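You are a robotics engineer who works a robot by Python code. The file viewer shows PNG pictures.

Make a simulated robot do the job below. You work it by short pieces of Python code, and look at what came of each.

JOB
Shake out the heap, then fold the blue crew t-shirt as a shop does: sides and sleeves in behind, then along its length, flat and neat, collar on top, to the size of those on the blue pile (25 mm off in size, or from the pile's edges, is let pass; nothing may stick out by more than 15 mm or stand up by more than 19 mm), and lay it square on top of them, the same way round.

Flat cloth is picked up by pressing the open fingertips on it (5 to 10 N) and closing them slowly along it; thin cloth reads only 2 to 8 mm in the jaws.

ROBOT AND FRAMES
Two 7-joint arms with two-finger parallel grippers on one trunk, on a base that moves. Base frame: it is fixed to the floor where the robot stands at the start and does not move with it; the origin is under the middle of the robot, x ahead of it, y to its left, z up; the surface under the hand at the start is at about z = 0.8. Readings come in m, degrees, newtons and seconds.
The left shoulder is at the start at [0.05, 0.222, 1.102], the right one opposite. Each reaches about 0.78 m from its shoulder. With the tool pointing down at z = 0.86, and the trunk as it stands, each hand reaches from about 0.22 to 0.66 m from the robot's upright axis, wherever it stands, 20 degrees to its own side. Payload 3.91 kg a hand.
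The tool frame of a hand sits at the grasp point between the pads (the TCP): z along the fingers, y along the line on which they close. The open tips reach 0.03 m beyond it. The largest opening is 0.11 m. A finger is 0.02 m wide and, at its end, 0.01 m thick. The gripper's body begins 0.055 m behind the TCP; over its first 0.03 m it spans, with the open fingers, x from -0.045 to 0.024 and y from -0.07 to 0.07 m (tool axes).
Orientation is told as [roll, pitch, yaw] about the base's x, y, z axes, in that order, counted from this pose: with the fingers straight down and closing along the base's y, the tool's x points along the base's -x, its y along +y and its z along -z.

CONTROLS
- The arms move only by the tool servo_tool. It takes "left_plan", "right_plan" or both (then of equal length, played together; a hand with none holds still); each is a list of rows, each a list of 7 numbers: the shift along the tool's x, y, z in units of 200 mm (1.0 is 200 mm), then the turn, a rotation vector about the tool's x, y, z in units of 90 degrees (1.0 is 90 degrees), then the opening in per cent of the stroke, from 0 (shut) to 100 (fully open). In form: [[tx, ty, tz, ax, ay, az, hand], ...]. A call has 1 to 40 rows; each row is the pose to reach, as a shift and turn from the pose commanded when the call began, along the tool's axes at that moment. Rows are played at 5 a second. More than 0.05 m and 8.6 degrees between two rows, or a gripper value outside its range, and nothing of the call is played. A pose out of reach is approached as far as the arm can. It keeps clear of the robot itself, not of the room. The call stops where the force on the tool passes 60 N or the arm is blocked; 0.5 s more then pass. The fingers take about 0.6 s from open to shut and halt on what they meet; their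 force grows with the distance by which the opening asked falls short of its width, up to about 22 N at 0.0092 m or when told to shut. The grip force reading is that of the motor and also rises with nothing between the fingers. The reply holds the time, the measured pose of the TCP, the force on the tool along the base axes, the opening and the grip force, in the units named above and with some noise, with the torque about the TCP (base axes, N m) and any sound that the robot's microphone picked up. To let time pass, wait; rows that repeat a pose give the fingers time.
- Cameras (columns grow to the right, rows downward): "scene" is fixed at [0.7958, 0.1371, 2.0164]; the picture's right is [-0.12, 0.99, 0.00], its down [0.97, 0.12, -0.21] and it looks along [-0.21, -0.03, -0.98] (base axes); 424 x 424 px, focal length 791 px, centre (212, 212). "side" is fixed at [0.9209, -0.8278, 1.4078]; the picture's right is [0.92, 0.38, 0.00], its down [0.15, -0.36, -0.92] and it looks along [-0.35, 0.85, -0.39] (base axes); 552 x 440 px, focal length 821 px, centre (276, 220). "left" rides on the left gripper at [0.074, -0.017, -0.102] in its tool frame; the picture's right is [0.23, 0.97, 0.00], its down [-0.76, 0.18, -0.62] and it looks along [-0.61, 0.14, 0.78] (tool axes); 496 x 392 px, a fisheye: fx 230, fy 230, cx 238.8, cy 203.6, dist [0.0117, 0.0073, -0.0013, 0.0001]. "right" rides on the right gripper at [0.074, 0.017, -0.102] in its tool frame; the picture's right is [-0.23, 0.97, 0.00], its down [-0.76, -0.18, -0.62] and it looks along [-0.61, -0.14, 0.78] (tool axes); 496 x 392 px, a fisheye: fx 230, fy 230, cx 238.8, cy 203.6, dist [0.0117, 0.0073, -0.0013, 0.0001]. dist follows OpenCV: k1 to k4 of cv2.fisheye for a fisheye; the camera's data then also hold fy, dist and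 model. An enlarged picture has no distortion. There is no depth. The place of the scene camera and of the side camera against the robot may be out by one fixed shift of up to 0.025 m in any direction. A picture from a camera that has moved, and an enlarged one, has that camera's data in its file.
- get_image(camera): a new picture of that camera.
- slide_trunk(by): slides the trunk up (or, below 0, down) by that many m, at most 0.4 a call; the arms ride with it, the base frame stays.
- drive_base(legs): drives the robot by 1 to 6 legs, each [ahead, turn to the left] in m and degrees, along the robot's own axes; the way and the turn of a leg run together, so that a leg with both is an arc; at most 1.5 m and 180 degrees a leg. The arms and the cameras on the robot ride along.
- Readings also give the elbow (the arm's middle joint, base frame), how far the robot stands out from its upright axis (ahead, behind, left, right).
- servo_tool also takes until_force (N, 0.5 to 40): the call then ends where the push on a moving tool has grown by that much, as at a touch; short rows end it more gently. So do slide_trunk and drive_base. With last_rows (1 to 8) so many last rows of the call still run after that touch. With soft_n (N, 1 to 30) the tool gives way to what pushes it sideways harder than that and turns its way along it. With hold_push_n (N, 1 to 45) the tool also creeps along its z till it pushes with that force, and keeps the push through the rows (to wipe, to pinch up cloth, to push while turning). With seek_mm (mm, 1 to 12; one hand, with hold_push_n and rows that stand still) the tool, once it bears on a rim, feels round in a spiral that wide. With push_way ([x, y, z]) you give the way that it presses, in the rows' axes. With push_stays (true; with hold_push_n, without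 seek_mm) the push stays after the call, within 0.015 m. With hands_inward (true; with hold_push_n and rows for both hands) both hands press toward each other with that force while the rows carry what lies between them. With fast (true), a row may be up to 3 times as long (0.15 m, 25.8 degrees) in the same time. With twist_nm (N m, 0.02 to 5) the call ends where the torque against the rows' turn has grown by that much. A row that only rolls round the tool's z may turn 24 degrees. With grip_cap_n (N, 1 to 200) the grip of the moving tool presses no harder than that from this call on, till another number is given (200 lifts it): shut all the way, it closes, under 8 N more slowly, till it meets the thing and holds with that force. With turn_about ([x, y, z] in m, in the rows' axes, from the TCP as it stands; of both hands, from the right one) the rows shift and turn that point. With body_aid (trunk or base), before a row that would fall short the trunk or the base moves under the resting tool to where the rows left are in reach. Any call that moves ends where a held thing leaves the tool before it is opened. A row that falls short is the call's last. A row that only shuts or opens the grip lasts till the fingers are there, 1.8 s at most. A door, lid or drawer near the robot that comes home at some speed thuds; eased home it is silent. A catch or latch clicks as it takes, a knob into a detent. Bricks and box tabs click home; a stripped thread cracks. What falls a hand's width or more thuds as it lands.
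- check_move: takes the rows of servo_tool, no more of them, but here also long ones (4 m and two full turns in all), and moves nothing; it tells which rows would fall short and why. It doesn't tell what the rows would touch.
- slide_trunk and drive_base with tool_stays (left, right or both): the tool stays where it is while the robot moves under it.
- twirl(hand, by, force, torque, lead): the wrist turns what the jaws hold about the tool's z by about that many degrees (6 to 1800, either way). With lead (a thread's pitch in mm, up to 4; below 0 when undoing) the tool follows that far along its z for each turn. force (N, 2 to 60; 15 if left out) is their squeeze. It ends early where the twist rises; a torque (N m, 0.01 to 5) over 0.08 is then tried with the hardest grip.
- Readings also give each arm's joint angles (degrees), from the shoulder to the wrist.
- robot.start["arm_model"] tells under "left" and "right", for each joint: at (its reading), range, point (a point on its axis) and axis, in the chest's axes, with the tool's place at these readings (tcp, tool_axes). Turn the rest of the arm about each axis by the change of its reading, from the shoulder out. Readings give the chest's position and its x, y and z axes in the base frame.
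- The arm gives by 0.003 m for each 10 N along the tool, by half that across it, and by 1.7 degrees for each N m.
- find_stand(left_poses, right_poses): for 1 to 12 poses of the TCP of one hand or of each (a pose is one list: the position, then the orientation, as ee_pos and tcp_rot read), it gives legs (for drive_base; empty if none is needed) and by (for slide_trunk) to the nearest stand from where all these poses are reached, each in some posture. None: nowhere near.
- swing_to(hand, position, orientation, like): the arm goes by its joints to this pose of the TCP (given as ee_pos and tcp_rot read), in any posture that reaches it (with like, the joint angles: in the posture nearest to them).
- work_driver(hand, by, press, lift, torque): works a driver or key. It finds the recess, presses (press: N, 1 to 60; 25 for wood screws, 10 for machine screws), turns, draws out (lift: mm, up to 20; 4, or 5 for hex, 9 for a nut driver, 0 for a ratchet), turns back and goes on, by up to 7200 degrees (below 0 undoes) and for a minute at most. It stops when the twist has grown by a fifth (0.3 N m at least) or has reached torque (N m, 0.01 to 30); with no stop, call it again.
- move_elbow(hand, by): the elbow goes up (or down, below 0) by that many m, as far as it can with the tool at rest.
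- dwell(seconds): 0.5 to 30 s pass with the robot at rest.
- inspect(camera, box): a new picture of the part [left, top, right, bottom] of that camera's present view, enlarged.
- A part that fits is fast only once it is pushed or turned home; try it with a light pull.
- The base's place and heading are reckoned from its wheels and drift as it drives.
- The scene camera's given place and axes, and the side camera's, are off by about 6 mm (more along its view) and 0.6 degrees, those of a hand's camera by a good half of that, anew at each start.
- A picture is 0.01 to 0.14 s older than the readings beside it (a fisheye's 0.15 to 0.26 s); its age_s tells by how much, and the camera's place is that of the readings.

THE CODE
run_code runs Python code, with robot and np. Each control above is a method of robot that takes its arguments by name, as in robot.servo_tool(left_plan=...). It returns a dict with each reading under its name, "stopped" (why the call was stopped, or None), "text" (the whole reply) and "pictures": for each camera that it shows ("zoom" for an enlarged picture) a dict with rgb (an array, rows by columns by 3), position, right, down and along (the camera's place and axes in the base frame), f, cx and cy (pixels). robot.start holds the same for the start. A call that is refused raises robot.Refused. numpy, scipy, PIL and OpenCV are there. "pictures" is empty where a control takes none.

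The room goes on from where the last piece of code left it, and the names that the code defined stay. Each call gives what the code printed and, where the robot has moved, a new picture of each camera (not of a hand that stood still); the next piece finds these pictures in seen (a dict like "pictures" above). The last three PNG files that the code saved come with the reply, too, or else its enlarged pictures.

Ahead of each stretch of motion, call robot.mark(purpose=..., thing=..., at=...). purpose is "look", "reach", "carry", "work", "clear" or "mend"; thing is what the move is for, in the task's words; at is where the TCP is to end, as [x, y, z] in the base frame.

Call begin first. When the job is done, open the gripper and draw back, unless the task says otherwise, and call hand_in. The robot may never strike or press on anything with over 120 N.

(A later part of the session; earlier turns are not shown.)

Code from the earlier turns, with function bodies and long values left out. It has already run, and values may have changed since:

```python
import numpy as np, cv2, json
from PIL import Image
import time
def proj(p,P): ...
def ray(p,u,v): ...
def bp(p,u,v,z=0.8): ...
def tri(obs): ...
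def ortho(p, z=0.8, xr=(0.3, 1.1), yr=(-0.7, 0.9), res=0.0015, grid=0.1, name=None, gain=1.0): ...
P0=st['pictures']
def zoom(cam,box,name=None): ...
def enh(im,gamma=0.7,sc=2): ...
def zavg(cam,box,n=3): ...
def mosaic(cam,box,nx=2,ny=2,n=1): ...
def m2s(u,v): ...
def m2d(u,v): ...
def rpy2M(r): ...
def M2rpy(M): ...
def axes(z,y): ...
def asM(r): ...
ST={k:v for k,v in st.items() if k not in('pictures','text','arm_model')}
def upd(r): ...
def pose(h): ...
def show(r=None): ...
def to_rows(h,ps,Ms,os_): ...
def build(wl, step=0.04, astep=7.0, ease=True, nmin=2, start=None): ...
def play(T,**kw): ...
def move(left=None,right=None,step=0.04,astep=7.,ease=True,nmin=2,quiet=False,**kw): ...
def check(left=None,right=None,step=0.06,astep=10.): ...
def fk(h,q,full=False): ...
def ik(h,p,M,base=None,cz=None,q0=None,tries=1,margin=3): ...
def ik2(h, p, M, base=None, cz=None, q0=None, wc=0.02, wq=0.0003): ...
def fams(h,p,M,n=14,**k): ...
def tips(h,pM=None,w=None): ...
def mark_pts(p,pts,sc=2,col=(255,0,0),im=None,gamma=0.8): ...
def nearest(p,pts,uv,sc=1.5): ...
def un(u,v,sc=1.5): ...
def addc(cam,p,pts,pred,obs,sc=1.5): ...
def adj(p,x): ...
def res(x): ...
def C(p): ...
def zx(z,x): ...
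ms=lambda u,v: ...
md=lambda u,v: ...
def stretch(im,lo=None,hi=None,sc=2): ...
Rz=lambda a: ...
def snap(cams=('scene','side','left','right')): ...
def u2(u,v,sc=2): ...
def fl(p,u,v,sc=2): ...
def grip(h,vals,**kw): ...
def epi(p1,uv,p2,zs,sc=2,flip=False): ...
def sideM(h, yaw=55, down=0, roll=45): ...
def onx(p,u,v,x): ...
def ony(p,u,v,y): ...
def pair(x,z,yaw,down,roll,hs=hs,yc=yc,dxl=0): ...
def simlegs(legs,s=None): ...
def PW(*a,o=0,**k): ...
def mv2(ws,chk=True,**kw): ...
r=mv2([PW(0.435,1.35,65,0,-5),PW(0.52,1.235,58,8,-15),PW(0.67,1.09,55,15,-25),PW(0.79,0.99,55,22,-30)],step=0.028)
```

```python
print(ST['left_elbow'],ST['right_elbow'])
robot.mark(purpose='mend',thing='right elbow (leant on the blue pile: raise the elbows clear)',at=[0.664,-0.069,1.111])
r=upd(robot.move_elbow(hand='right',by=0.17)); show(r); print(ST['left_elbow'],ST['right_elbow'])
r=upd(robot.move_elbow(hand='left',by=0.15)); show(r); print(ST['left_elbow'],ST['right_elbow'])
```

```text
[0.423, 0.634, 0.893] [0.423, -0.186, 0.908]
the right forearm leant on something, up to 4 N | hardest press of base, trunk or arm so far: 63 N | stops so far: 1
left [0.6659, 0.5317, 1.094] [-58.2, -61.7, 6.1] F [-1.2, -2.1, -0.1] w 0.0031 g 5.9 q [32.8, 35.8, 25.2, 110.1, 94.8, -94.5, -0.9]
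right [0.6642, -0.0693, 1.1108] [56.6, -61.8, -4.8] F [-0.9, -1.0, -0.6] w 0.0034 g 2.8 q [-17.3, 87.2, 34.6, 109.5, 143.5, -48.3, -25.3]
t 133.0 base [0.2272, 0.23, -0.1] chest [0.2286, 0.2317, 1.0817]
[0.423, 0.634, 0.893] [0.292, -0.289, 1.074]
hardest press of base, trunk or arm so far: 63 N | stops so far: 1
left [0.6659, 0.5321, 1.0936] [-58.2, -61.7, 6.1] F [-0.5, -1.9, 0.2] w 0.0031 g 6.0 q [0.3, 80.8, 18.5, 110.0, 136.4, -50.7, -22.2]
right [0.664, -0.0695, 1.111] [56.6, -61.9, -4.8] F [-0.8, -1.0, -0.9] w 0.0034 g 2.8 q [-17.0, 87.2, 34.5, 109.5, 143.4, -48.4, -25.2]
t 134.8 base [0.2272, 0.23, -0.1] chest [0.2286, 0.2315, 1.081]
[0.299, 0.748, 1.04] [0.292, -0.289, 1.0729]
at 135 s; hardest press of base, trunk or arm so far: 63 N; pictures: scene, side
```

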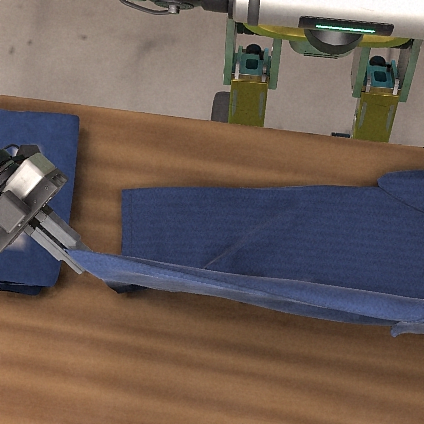

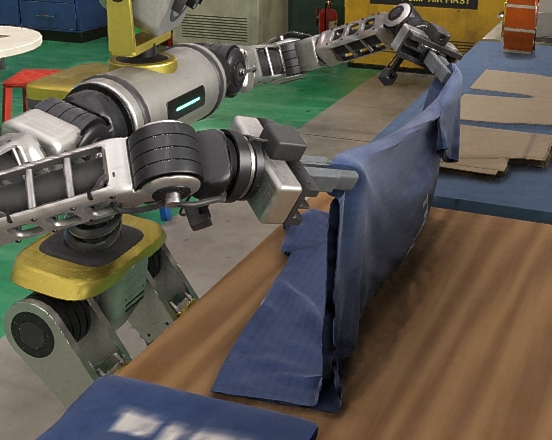

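```python
P6=snap()
kw=dict(z=0.853,xr=(0.36,0.80),yr=(-0.32,-0.06),res=0.0007,grid=0.05)
sz=C(zavg('scene',[0,90,230,320],2)); dz=C(zavg('side',[30,340,350,440],2))
Image.fromarray(np.hstack([ortho(C(P0['scene']),gain=1.3,**kw),ortho(sz,gain=1.3,**kw),ortho(C(P0['side']),gain=1.3,**kw),ortho(dz,gain=1.3,**kw)])).save('z1.png')
kw=dict(z=0.805,xr=(0.35,0.95),yr=(-0.2,0.7),res=0.001,grid=0.05)
Image.fromarray(np.vstack([ortho(P6['scene'],gain=1.3,**kw),ortho(P6['side'],gain=1.3,**kw)])).save('z2.png')
```

```text
at 135 s; hardest press of base, trunk or arm so far: 63 N; pictures: z1.png, z2.png
```

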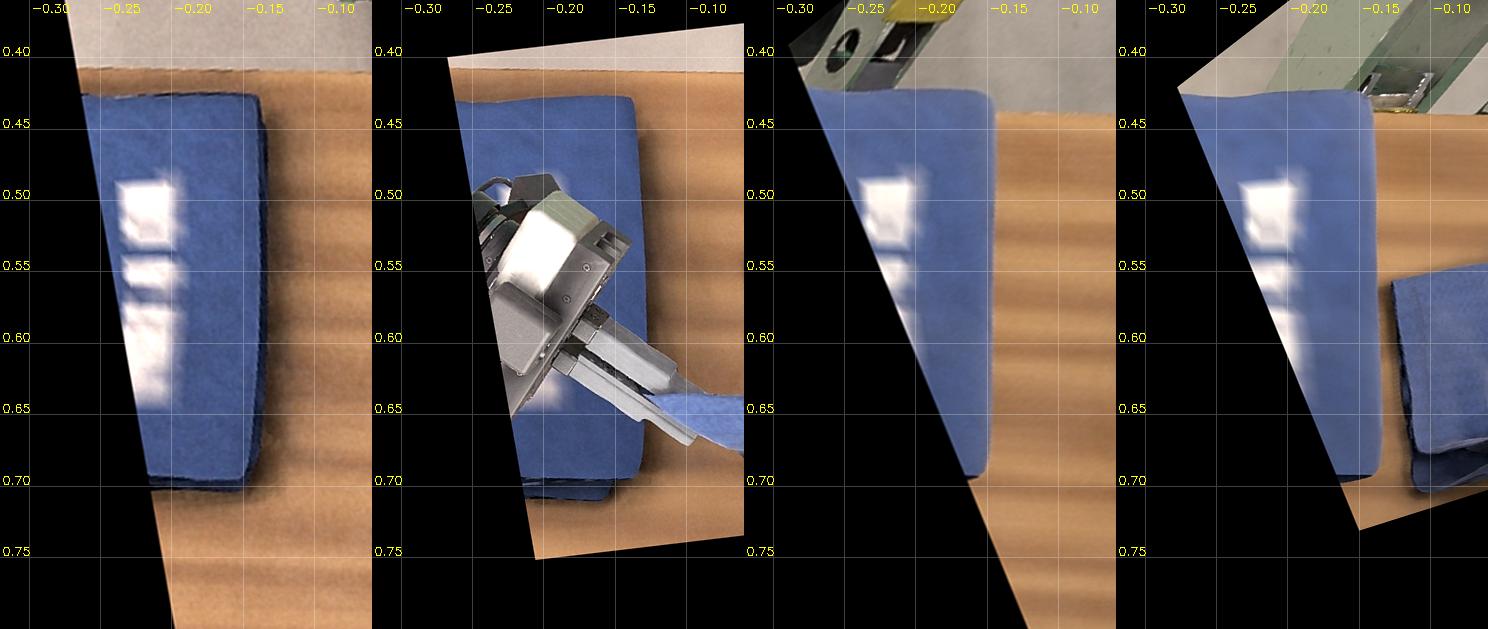

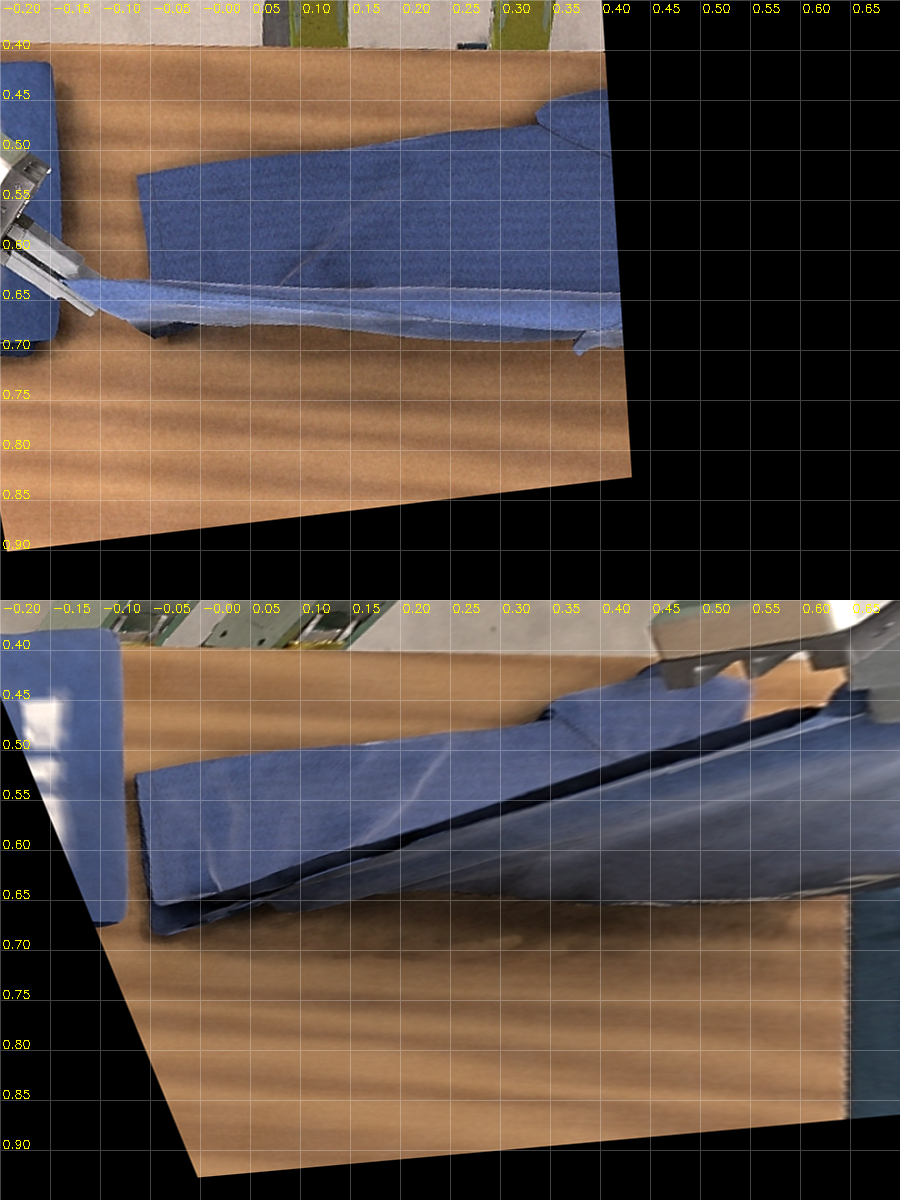

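```python
a=zavg('side',[255,185,365,275],3); Image.fromarray(enh(a['rgb']*1.4,0.8,1.8)).save('z1.png')
a=zavg('scene',[344,140,424,240],2); Image.fromarray(enh(a['rgb']*1.4,0.8,1.6)).save('z2.png')
Image.fromarray(np.hstack([enh(P6['left']['rgb']*1.3,0.7,1.6),enh(P6['right']['rgb']*1.3,0.7,1.6)])).save('z3.png')
```

```text
at 135 s; hardest press of base, trunk or arm so far: 63 N; pictures: z1.png, z2.png, z3.png
```

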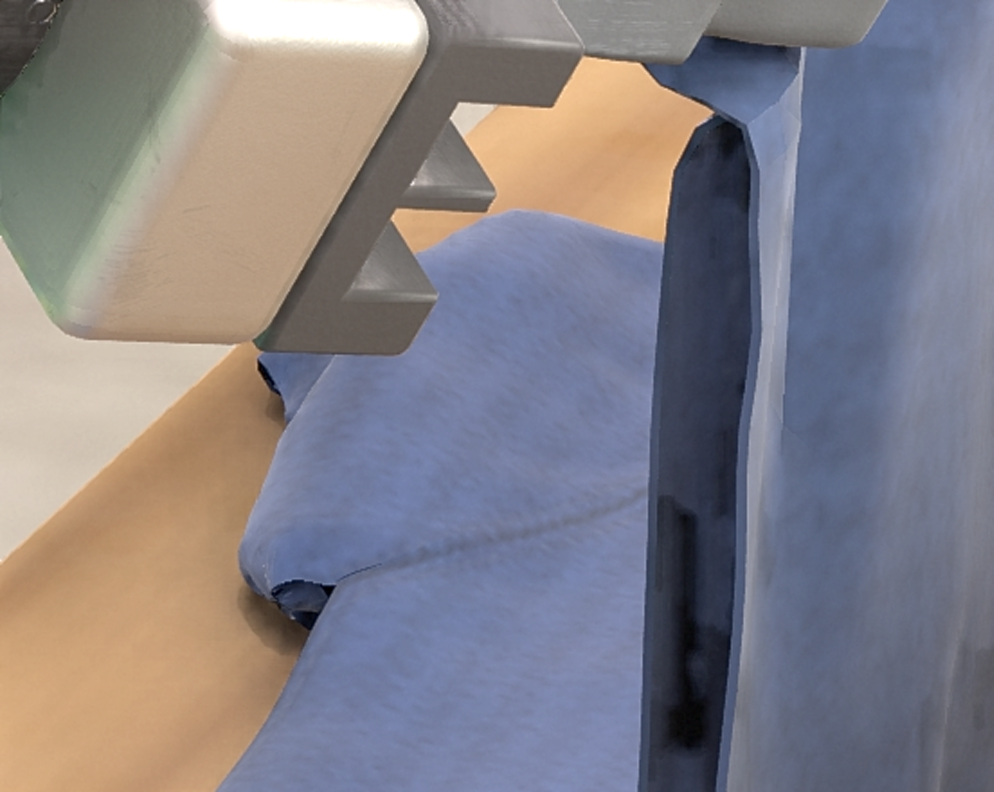

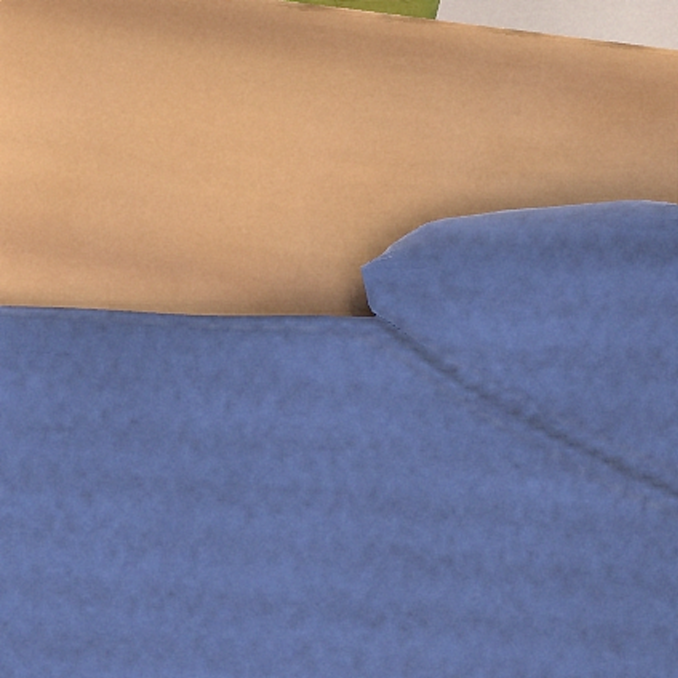

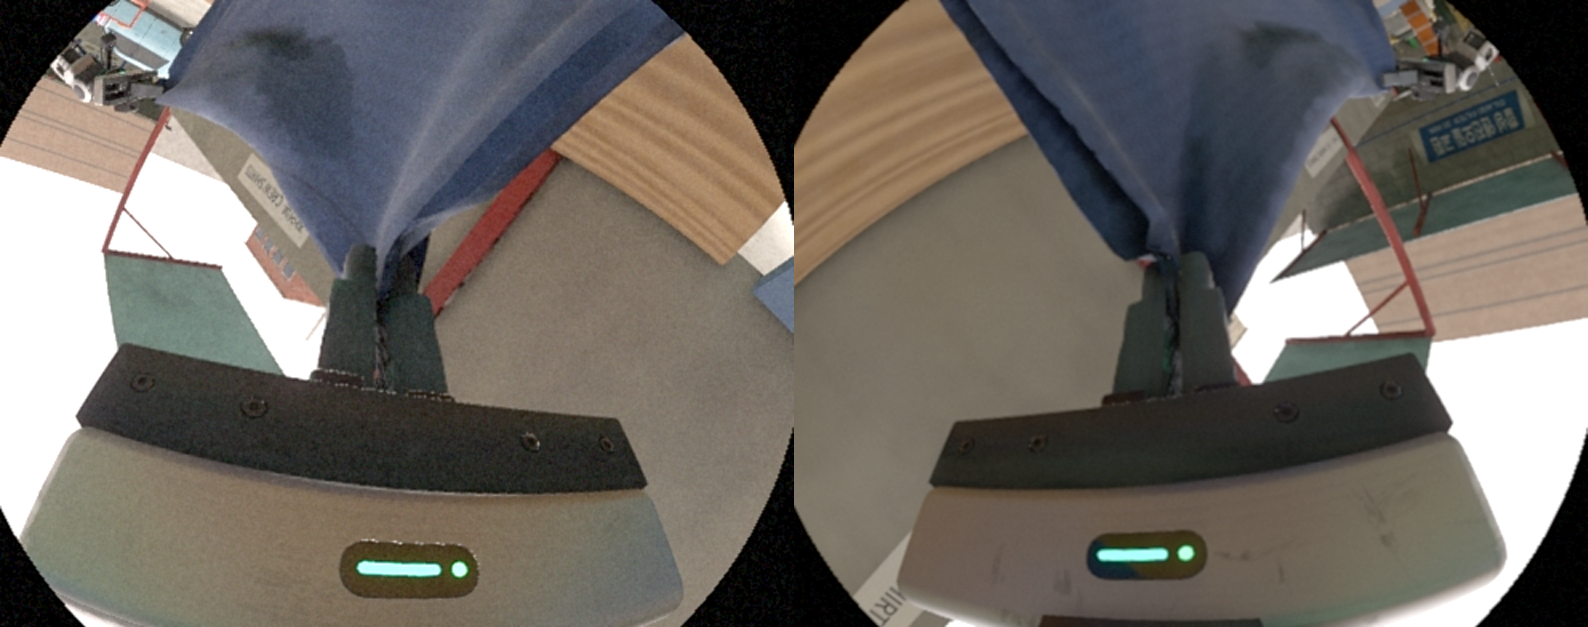

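```python
def show(r=None):
    if r is not None and r.get('stopped'): print('STOPPED:',r['stopped'])
    if r is not None:
        ex=[l for l in r['text'].split('\n') if l and not l.startswith(('left_','right_','t:','trunk travel','robot x','stands out','chest','hardest','stops so'))]
        if ex: print(' | '.join(ex))
    for h in('left','right'):
        print(h,ST[h+'_ee_pos'],ST[h+'_tcp_rot'],'F',ST[h+'_ft_force'],'w',ST[h+'_gripper_width'],'g',ST[h+'_grip_force'],'q',np.round(ST[h+'_joint angles']).astype(int).tolist(),'elbow',ST[h+'_elbow'])
    print('t',ST['t'],'base',ST['robot x, y, heading'],'chest',ST['chest position'])
robot.mark(purpose='work',thing='blue crew t-shirt (lay it face down on the table)',at=[0.85,0.533,0.95])
r=mv2([PW(0.75,1.03,54,28,-20),PW(0.85,0.95,52,38,-10)],step=0.025)
time.sleep(1)
```

```text
5 rows: every row is in reach
left joints allow a turn about the tool's z of: [130.0, -210.0] | right joints allow a turn about the tool's z of: [210.0, -130.0]
left [0.85, 0.5324, 0.9498] [-12.4, -50.9, -36.1] F [-1.3, -0.7, -0.1] w 0.0031 g 5.8 q [62, 45, -37, 64, 95, -71, -38] elbow [0.479, 0.656, 0.991]
right [0.8505, -0.0686, 0.95] [12.3, -51.0, 36.2] F [-1.1, -1.9, -0.2] w 0.0034 g 3.4 q [62, 44, -37, 64, 94, -71, -38] elbow [0.479, -0.191, 0.99]
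t 139.1 base [0.2272, 0.23, -0.1] chest [0.2287, 0.2316, 1.0811]
at 139 s; hardest press of base, trunk or arm so far: 63 N; pictures: scene, right, left, side
```

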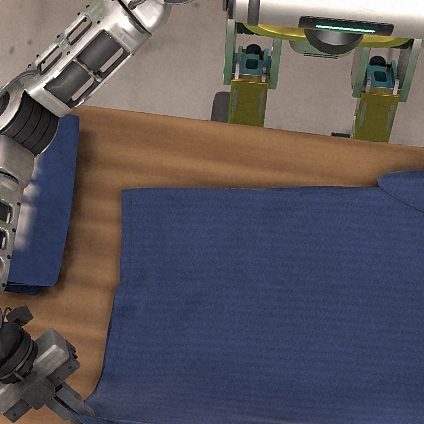

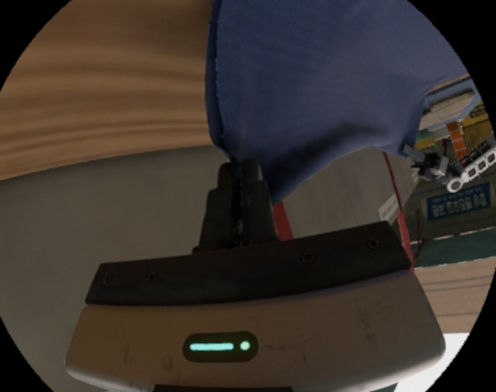

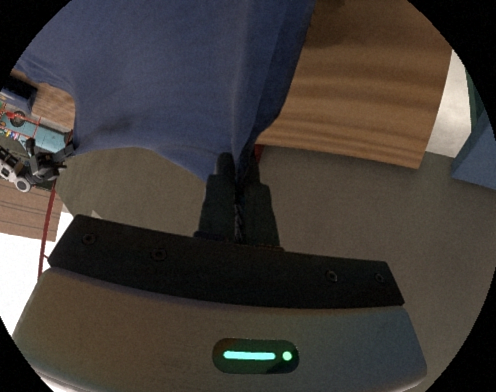

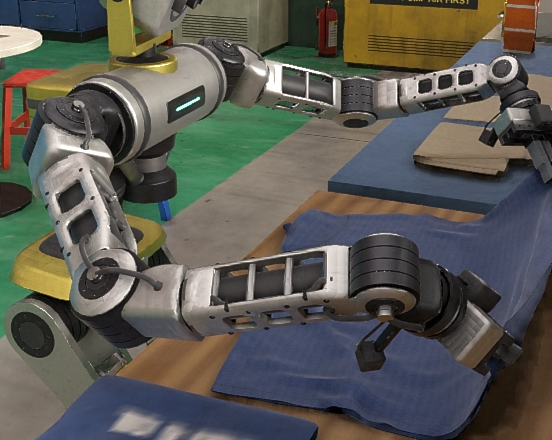

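```python
P7=snap()
dz=C(zavg('side',[270,170,552,290],3))
kw=dict(z=0.805,xr=(0.35,0.95),yr=(-0.2,0.7),res=0.001,grid=0.05)
a=ortho(P7['scene'],gain=1.3,**kw); b=ortho(dz,gain=1.3,**kw); c=ortho(P7['left'],gain=1.3,**kw)
b[:,:420]=ortho(P7['side'],gain=1.3,**kw)[:,:420]
Image.fromarray(np.vstack([np.hstack([a,b]),np.hstack([c,ortho(P7['right'],gain=1.3,**kw)])])).save('z2.png')
Image.fromarray(enh(dz['rgb']*1.3,0.8,2.2)).save('z1.png')
```

```text
at 140 s; hardest press of base, trunk or arm so far: 63 N; pictures: z2.png, z1.png
```

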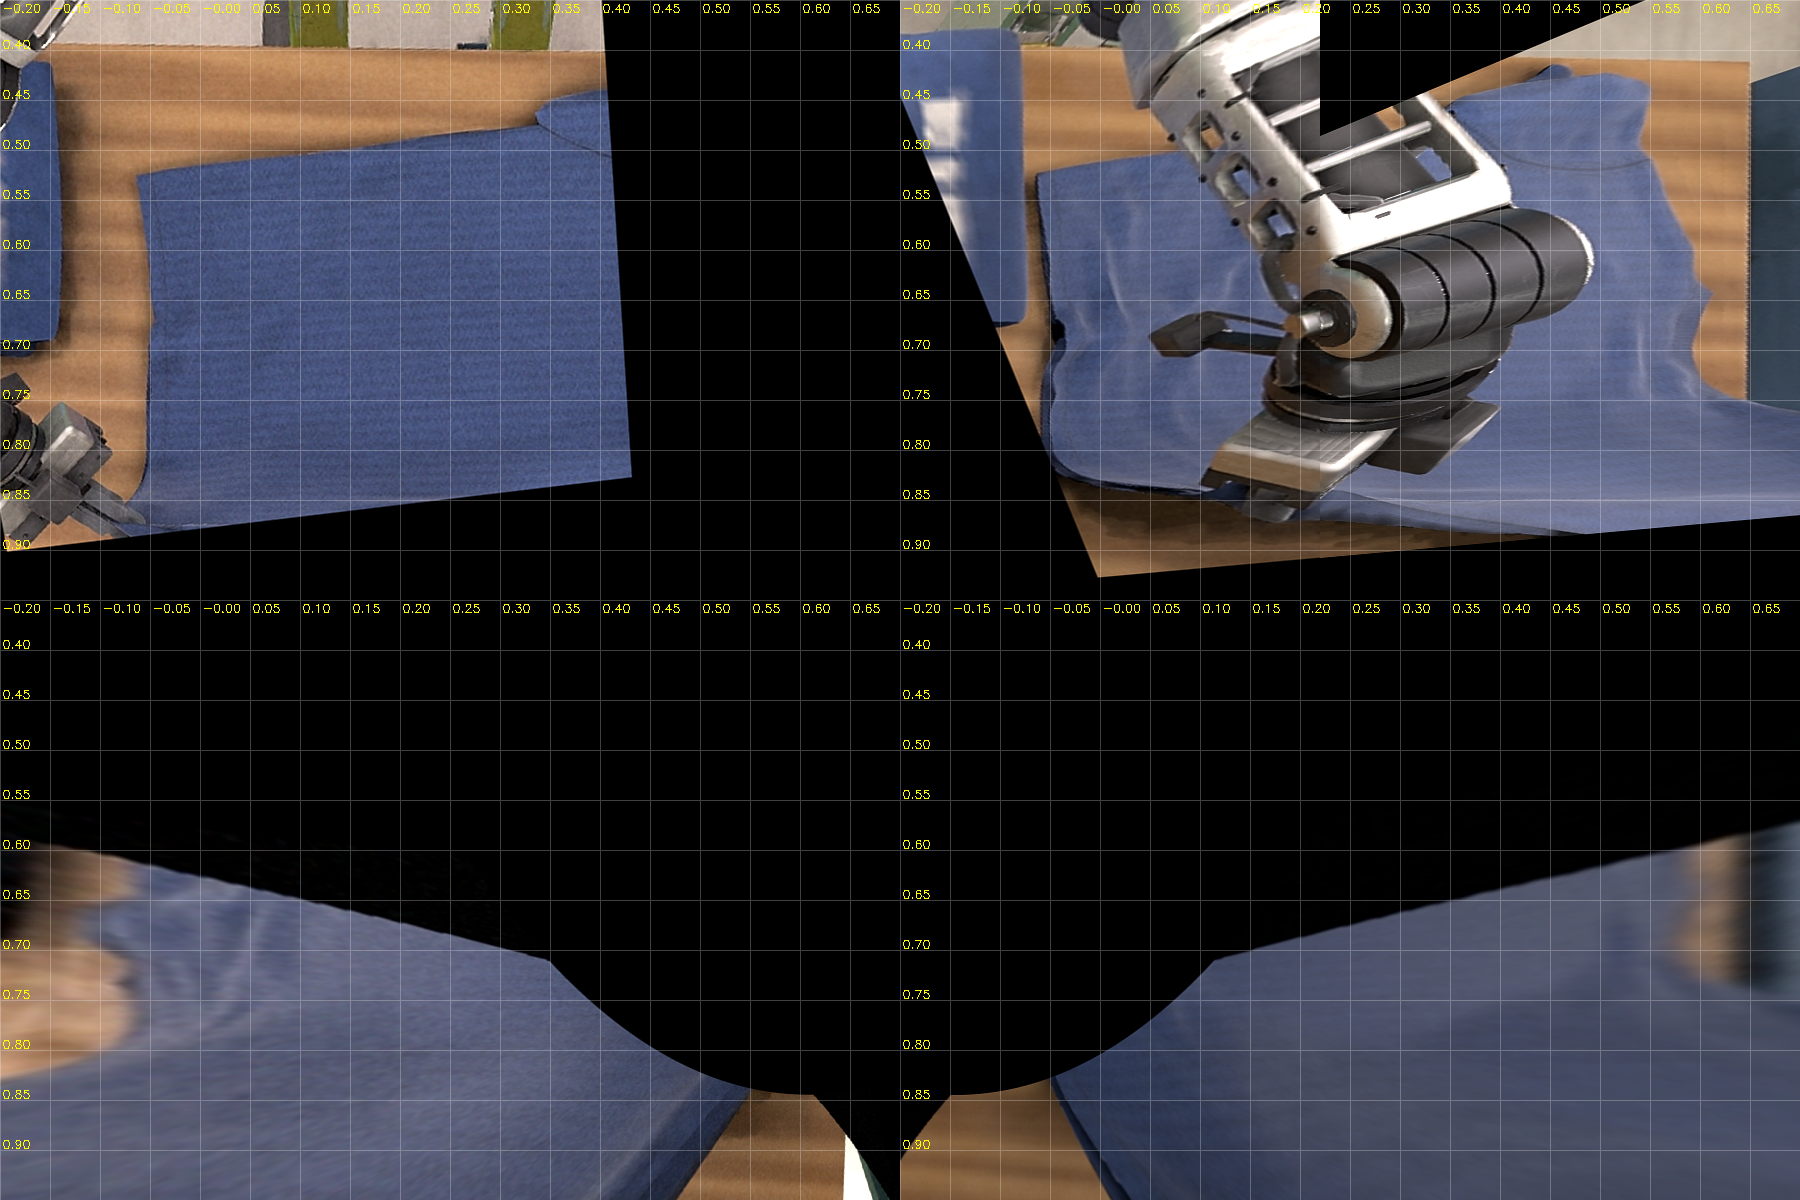

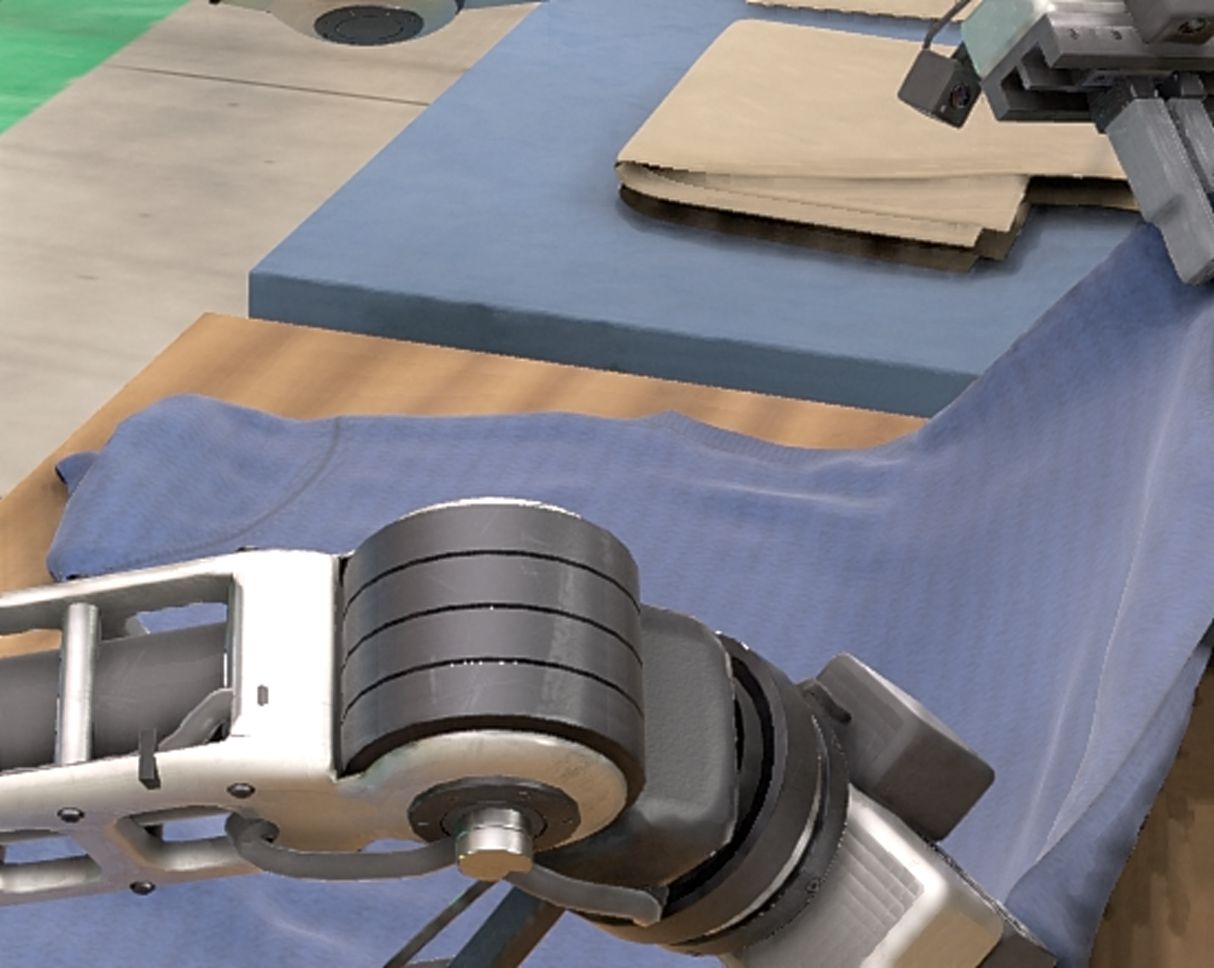

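```python
allt=np.vstack([tips('left'),tips('right')])
a=C(zoom('scene',[30,354,110,424])); b=C(zoom('side',[500,130,552,200])); c=C(zoom('side',[460,320,552,400]))
Image.fromarray(np.hstack([mark_pts(a,allt,1.5),mark_pts(b,allt,1.5)[:636,100:700],mark_pts(c,allt,1.5)[:636]])).save('z1.png')
print([p['f'] for p in(a,b,c)])
```

```text
[4193.3, 5160.9, 4515.8]
at 140 s; hardest press of base, trunk or arm so far: 63 N; pictures: none, as the robot has not moved
```

View /workdir/runs/start0/z1.png

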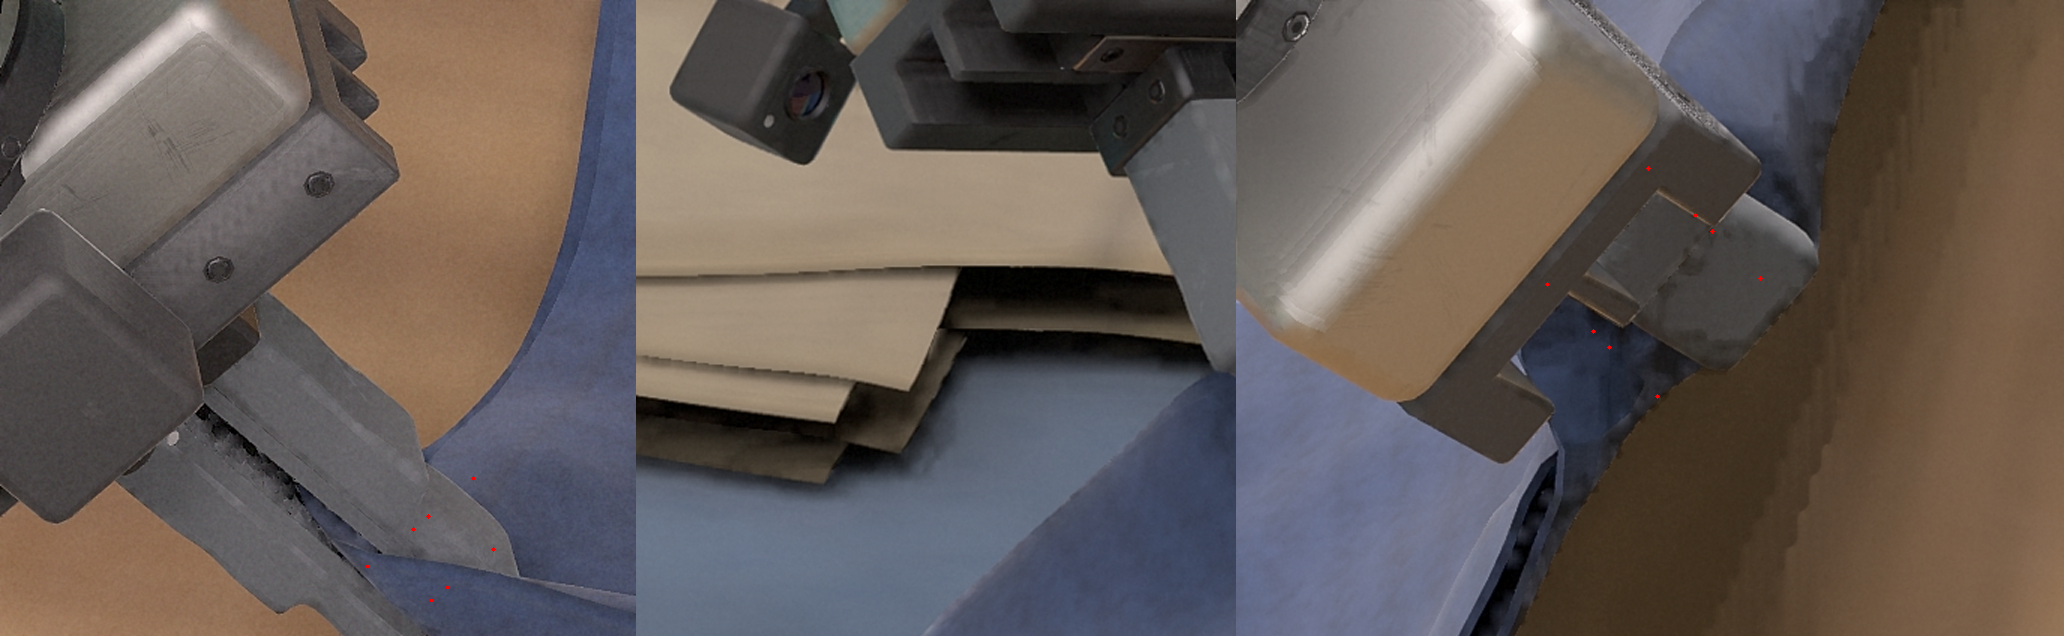

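```python
DR=np.array([0.006,0.005,0])
robot.mark(purpose='work',thing='blue crew t-shirt (fold the far side in)',at=[0.781,0.545,0.845])
WR=[([0.852,-0.06,0.925],sideM('right',50,42,20),0),([0.828,-0.052,0.885],sideM('right',47,47,58),0),([0.795,-0.047,0.848],sideM('right',45,50,88),0)]
WL=[([0.842,0.538,0.925],sideM('left',58,42,20),0),([0.812,0.543,0.885],sideM('left',66,47,58),0),([0.783,0.545,0.850],sideM('left',72,50,88),0)]
rr=check(left=WL,right=WR)
if 'short' not in rr['text']: r=move(left=WL,right=WR,step=0.02,astep=6.5); time.sleep(1)
```

```text
12 rows: every row is in reach
left joints allow a turn about the tool's z of: [10.0, -330.0] | right joints allow a turn about the tool's z of: [290.0, -50.0]
left [0.7829, 0.5461, 0.8505] [40.1, -1.6, -160.5] F [1.0, -2.0, 2.3] w 0.0031 g 5.5 q [53, 47, -38, 64, 95, -83, -156] elbow [0.459, 0.662, 0.967]
right [0.7945, -0.0471, 0.8487] [-39.9, -1.2, 133.5] F [0.0, -2.0, 1.1] w 0.0034 g 3.1 q [49, 52, -44, 84, 82, -62, -116] elbow [0.434, -0.217, 0.965]
t 144.5 base [0.2272, 0.23, -0.1] chest [0.2286, 0.2316, 1.0815]
at 145 s; hardest press of base, trunk or arm so far: 63 N; pictures: scene, right, left, side
```

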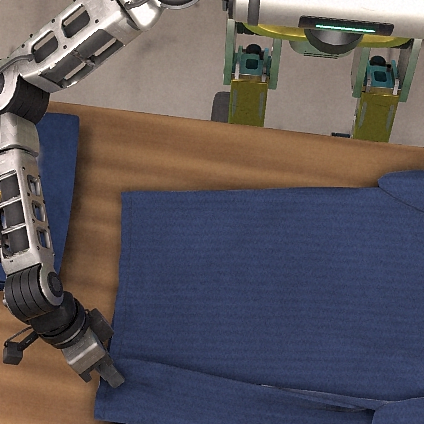

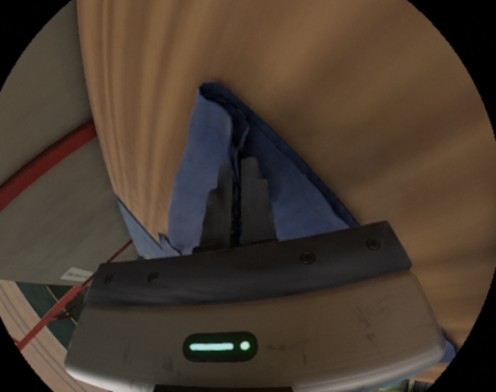

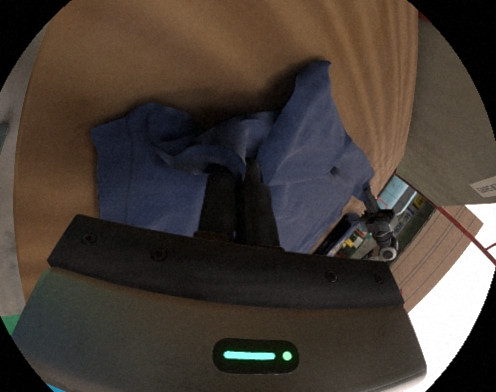

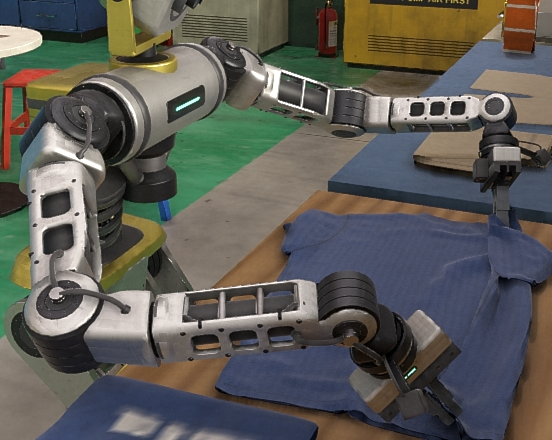

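```python
def H(p):
    # hand picture in the fixed cameras' frame
    q=dict(p)
    if not any(np.linalg.norm(np.array(p['position'])-P0[c]['position'])<0.04 for c in('scene','side')): q['position']=np.array(p['position'])+DR
    return q
P8=snap()
kw=dict(z=0.81,xr=(0.55,1.05),yr=(-0.15,0.7),res=0.001,grid=0.05)
Image.fromarray(np.vstack([np.hstack([ortho(P8['scene'],gain=1.4,**kw),ortho(P8['side'],gain=1.4,**kw)]),np.hstack([ortho(H(P8['right']),gain=1.6,**kw),ortho(H(P8['left']),gain=1.8,**kw)])])).save('z2.png')
a=zavg('left',[70,40,400,260],2); b=zavg('right',[130,60,380,260],2)
Image.fromarray(np.hstack([enh(a['rgb']*1.8,0.75,1.7),enh(b['rgb']*1.6,0.75,1.7)])).save('z1.png')
a=zavg('side',[430,190,552,330],2); Image.fromarray(enh(a['rgb']*1.3,0.8,1.7)).save('z3.png')
```

```text
at 145 s; hardest press of base, trunk or arm so far: 63 N; pictures: z2.png, z1.png, z3.png
```

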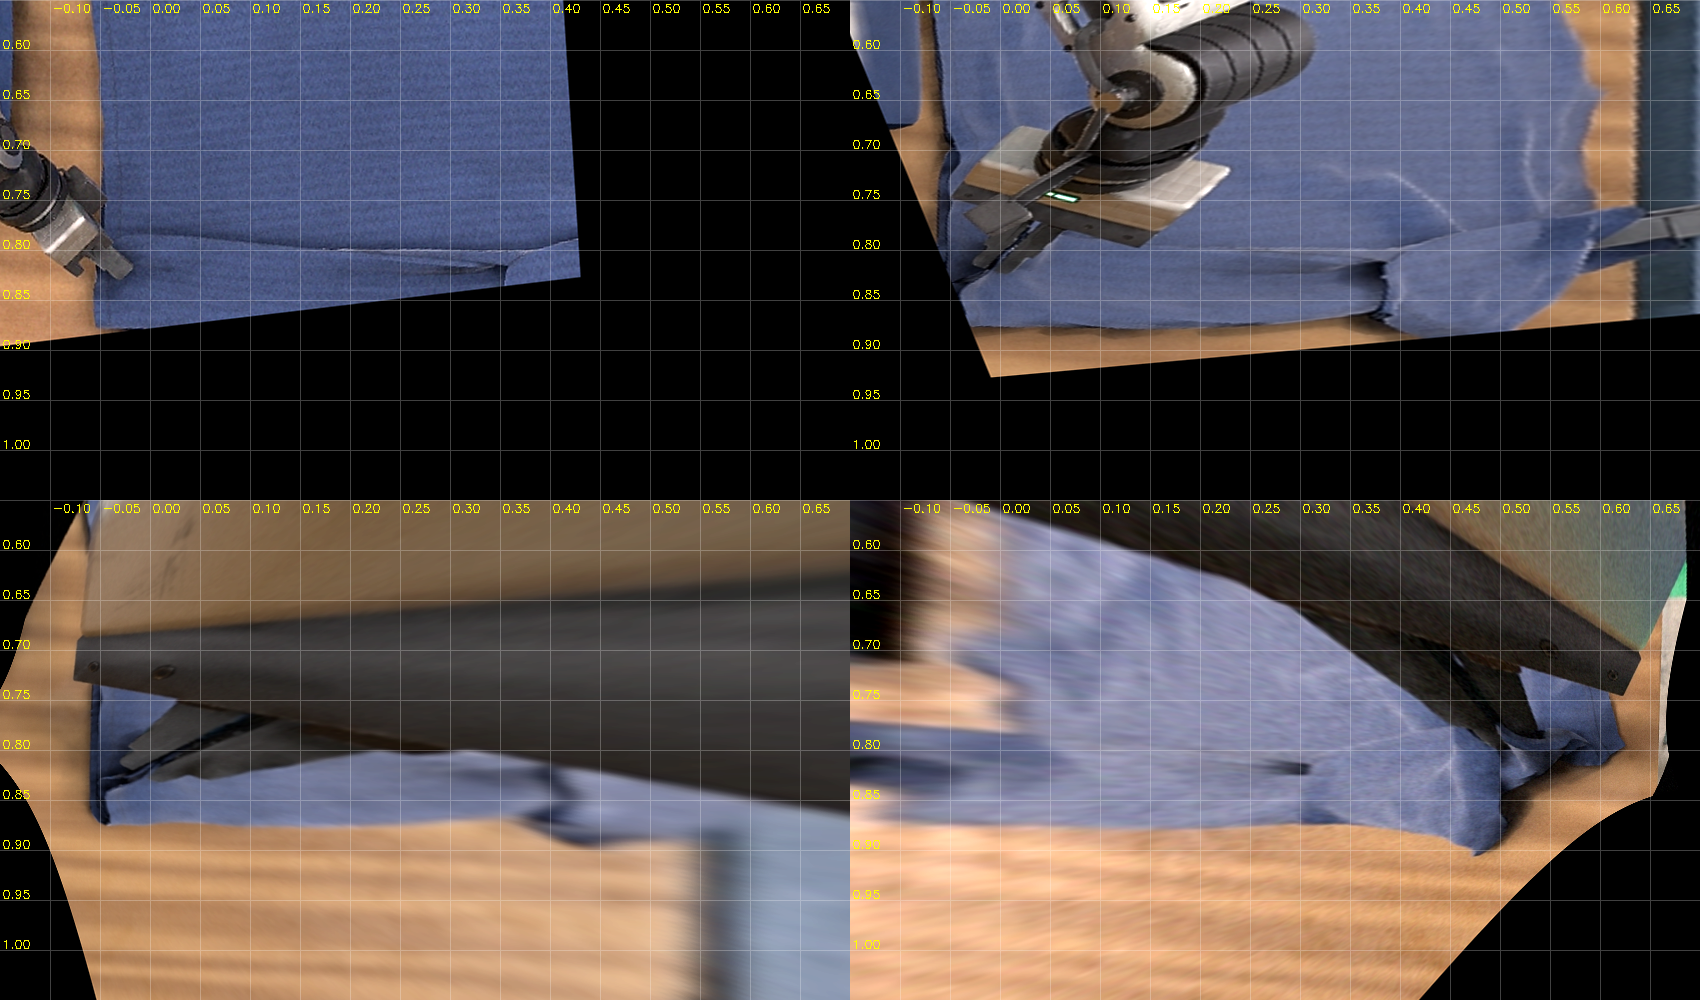

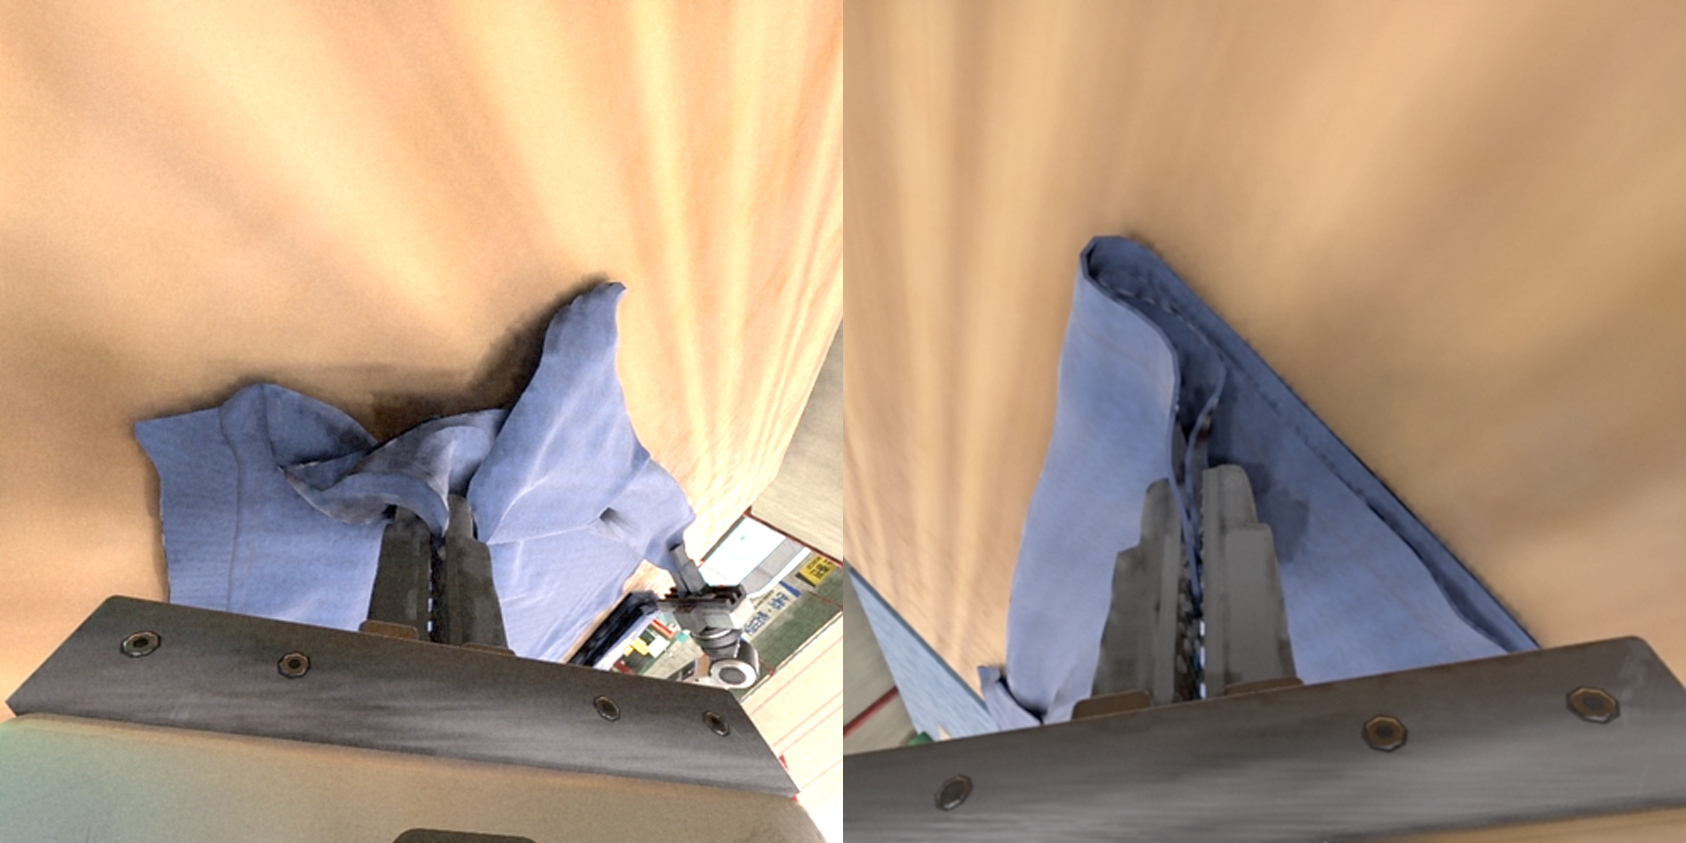

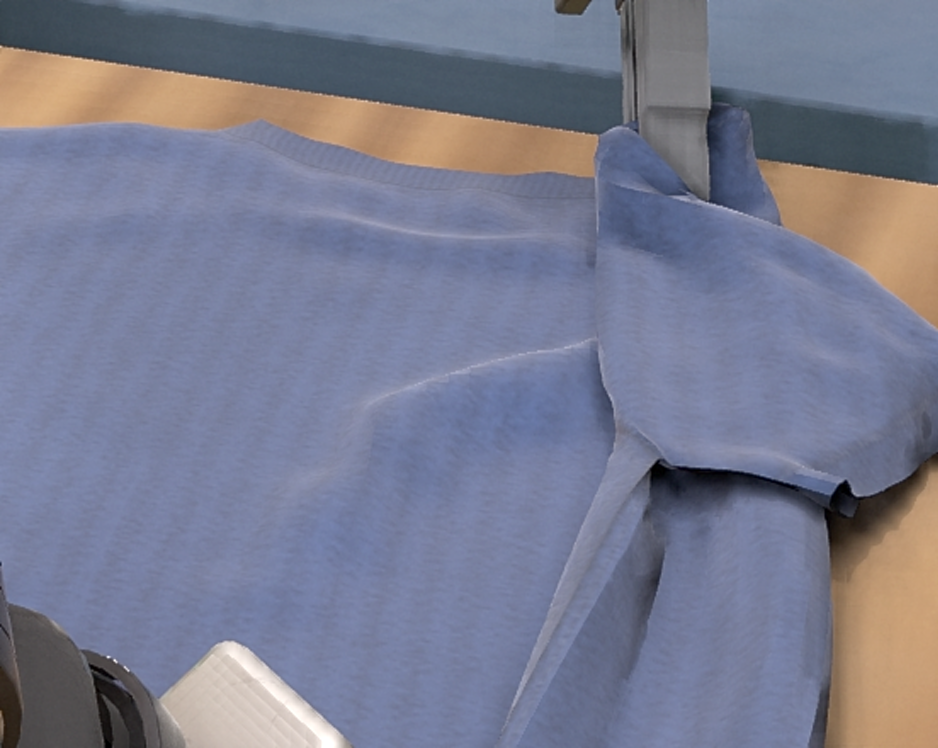

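```python
pl,Ml=pose('left'); pr,Mr=pose('right')
robot.mark(purpose='clear',thing='blue crew t-shirt (far side folded in)',at=[0.76,0.60,0.92])
WL=[(pl+[0,0,0.001],Ml,14),(pl-0.045*Ml[:,2]+[0,0.012,0.0],Ml,16),(pl-0.09*Ml[:,2]+[-0.02,0.01,0.03],Ml,25),([0.56,0.55,1.0],[10,0,-120],35),([0.44,0.49,0.96],[0,0,-90],35)]
WR=[(pr+[0,0,0.001],Mr,14),(pr-0.045*Mr[:,2]+[-0.005,-0.008,0.0],Mr,16),(pr-0.09*Mr[:,2]+[-0.02,0,0.03],Mr,25),([0.62,-0.08,0.98],[-10,0,105],35),([0.52,-0.055,0.94],[0,0,90],35)]
rr=check(left=WL,right=WR)
if 'short' not in rr['text']:
    T={h:([pose(h)[0]+[0,0,.001]]*2,[pose(h)[1]]*2,[14,14]) for h in('left','right')}; r=play(T)
    r=move(left=WL[1:3],right=WR[1:3],step=0.025,quiet=True)
    robot.mark(purpose='reach',thing='blue crew t-shirt (near hem corner and near sleeve)',at=[0.52,-0.05,0.83])
    r=move(left=WL[3:],right=WR[3:])
```

```text
11 rows: left hand would fall short: row 10, 11 (row 10: joint 4 at its end (1 is at the shoulder); short by 0.008 m and 1.0 degrees; the last pose is in reach with the trunk moved by -0.1 m; with body_aid the robot looks for a place from which the rows are in reach)
at 145 s; hardest press of base, trunk or arm so far: 63 N; pictures: scene, side
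```

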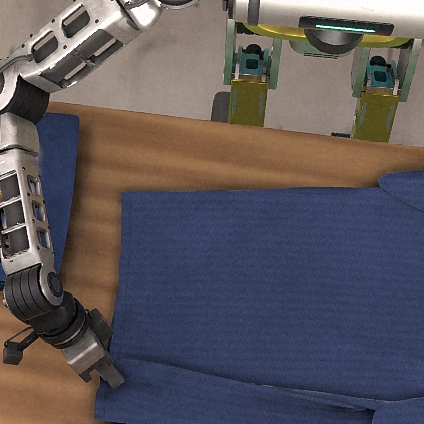

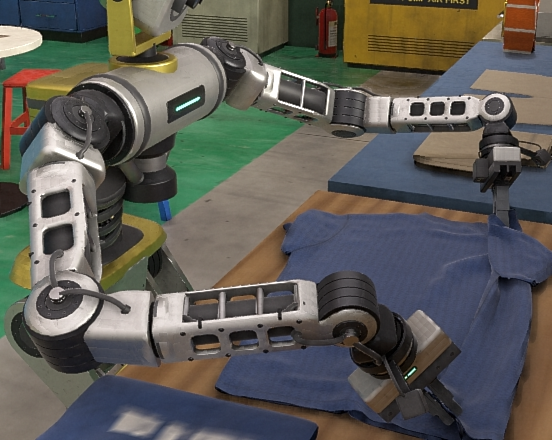

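```python
WL[3:]=[([0.80,0.55,0.97],[5,-15,-120],35),([0.85,0.50,0.94],[0,-12,-90],35)]
WL[3]=([0.80,0.56,0.97],zx([0.2,-0.3,-0.93],[0.6,0.8,0]),35); WL[4]=([0.86,0.51,0.94],zx([0.2,0,-0.98],[0,1,0]),35)
WR[3:]=[([0.66,-0.09,0.97],zx([0.15,0.2,-0.95],[0.4,-0.9,0]),35),([0.58,-0.07,0.97],[0,0,90],35)]
rr=check(left=WL,right=WR)
if 'short' not in rr['text']:
    T={h:([pose(h)[0]+[0,0,.001]]*2,[pose(h)[1]]*2,[14,14]) for h in('left','right')}; r=play(T)
    r=move(left=WL[1:3],right=WR[1:3],step=0.025,quiet=True)
    robot.mark(purpose='reach',thing='blue crew t-shirt (far sleeve)',at=[0.89,0.475,0.83])
    r=move(left=WL[3:],right=WR[3:])
```

```text
10 rows: every row is in reach
left joints allow a turn about the tool's z of: [100.0, -260.0] | right joints allow a turn about the tool's z of: [210.0, -130.0]
left [0.8598, 0.5098, 0.9394] [11.3, 0.0, -90.2] F [-0.4, -0.4, 0.0] w 0.0381 g 0.1 q [81, 27, -56, 50, 60, -96, -74] elbow [0.551, 0.572, 1.051]
right [0.5803, -0.0698, 0.9692] [-0.1, -0.2, 89.9] F [-0.6, -0.6, 0.7] w 0.0388 g 0.1 q [72, 70, -54, 121, 96, -110, -40] elbow [0.392, -0.265, 1.059]
t 150.3 base [0.2272, 0.23, -0.1] chest [0.2286, 0.2316, 1.0823]
at 150 s; hardest press of base, trunk or arm so far: 63 N; pictures: scene, right, left, side
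```

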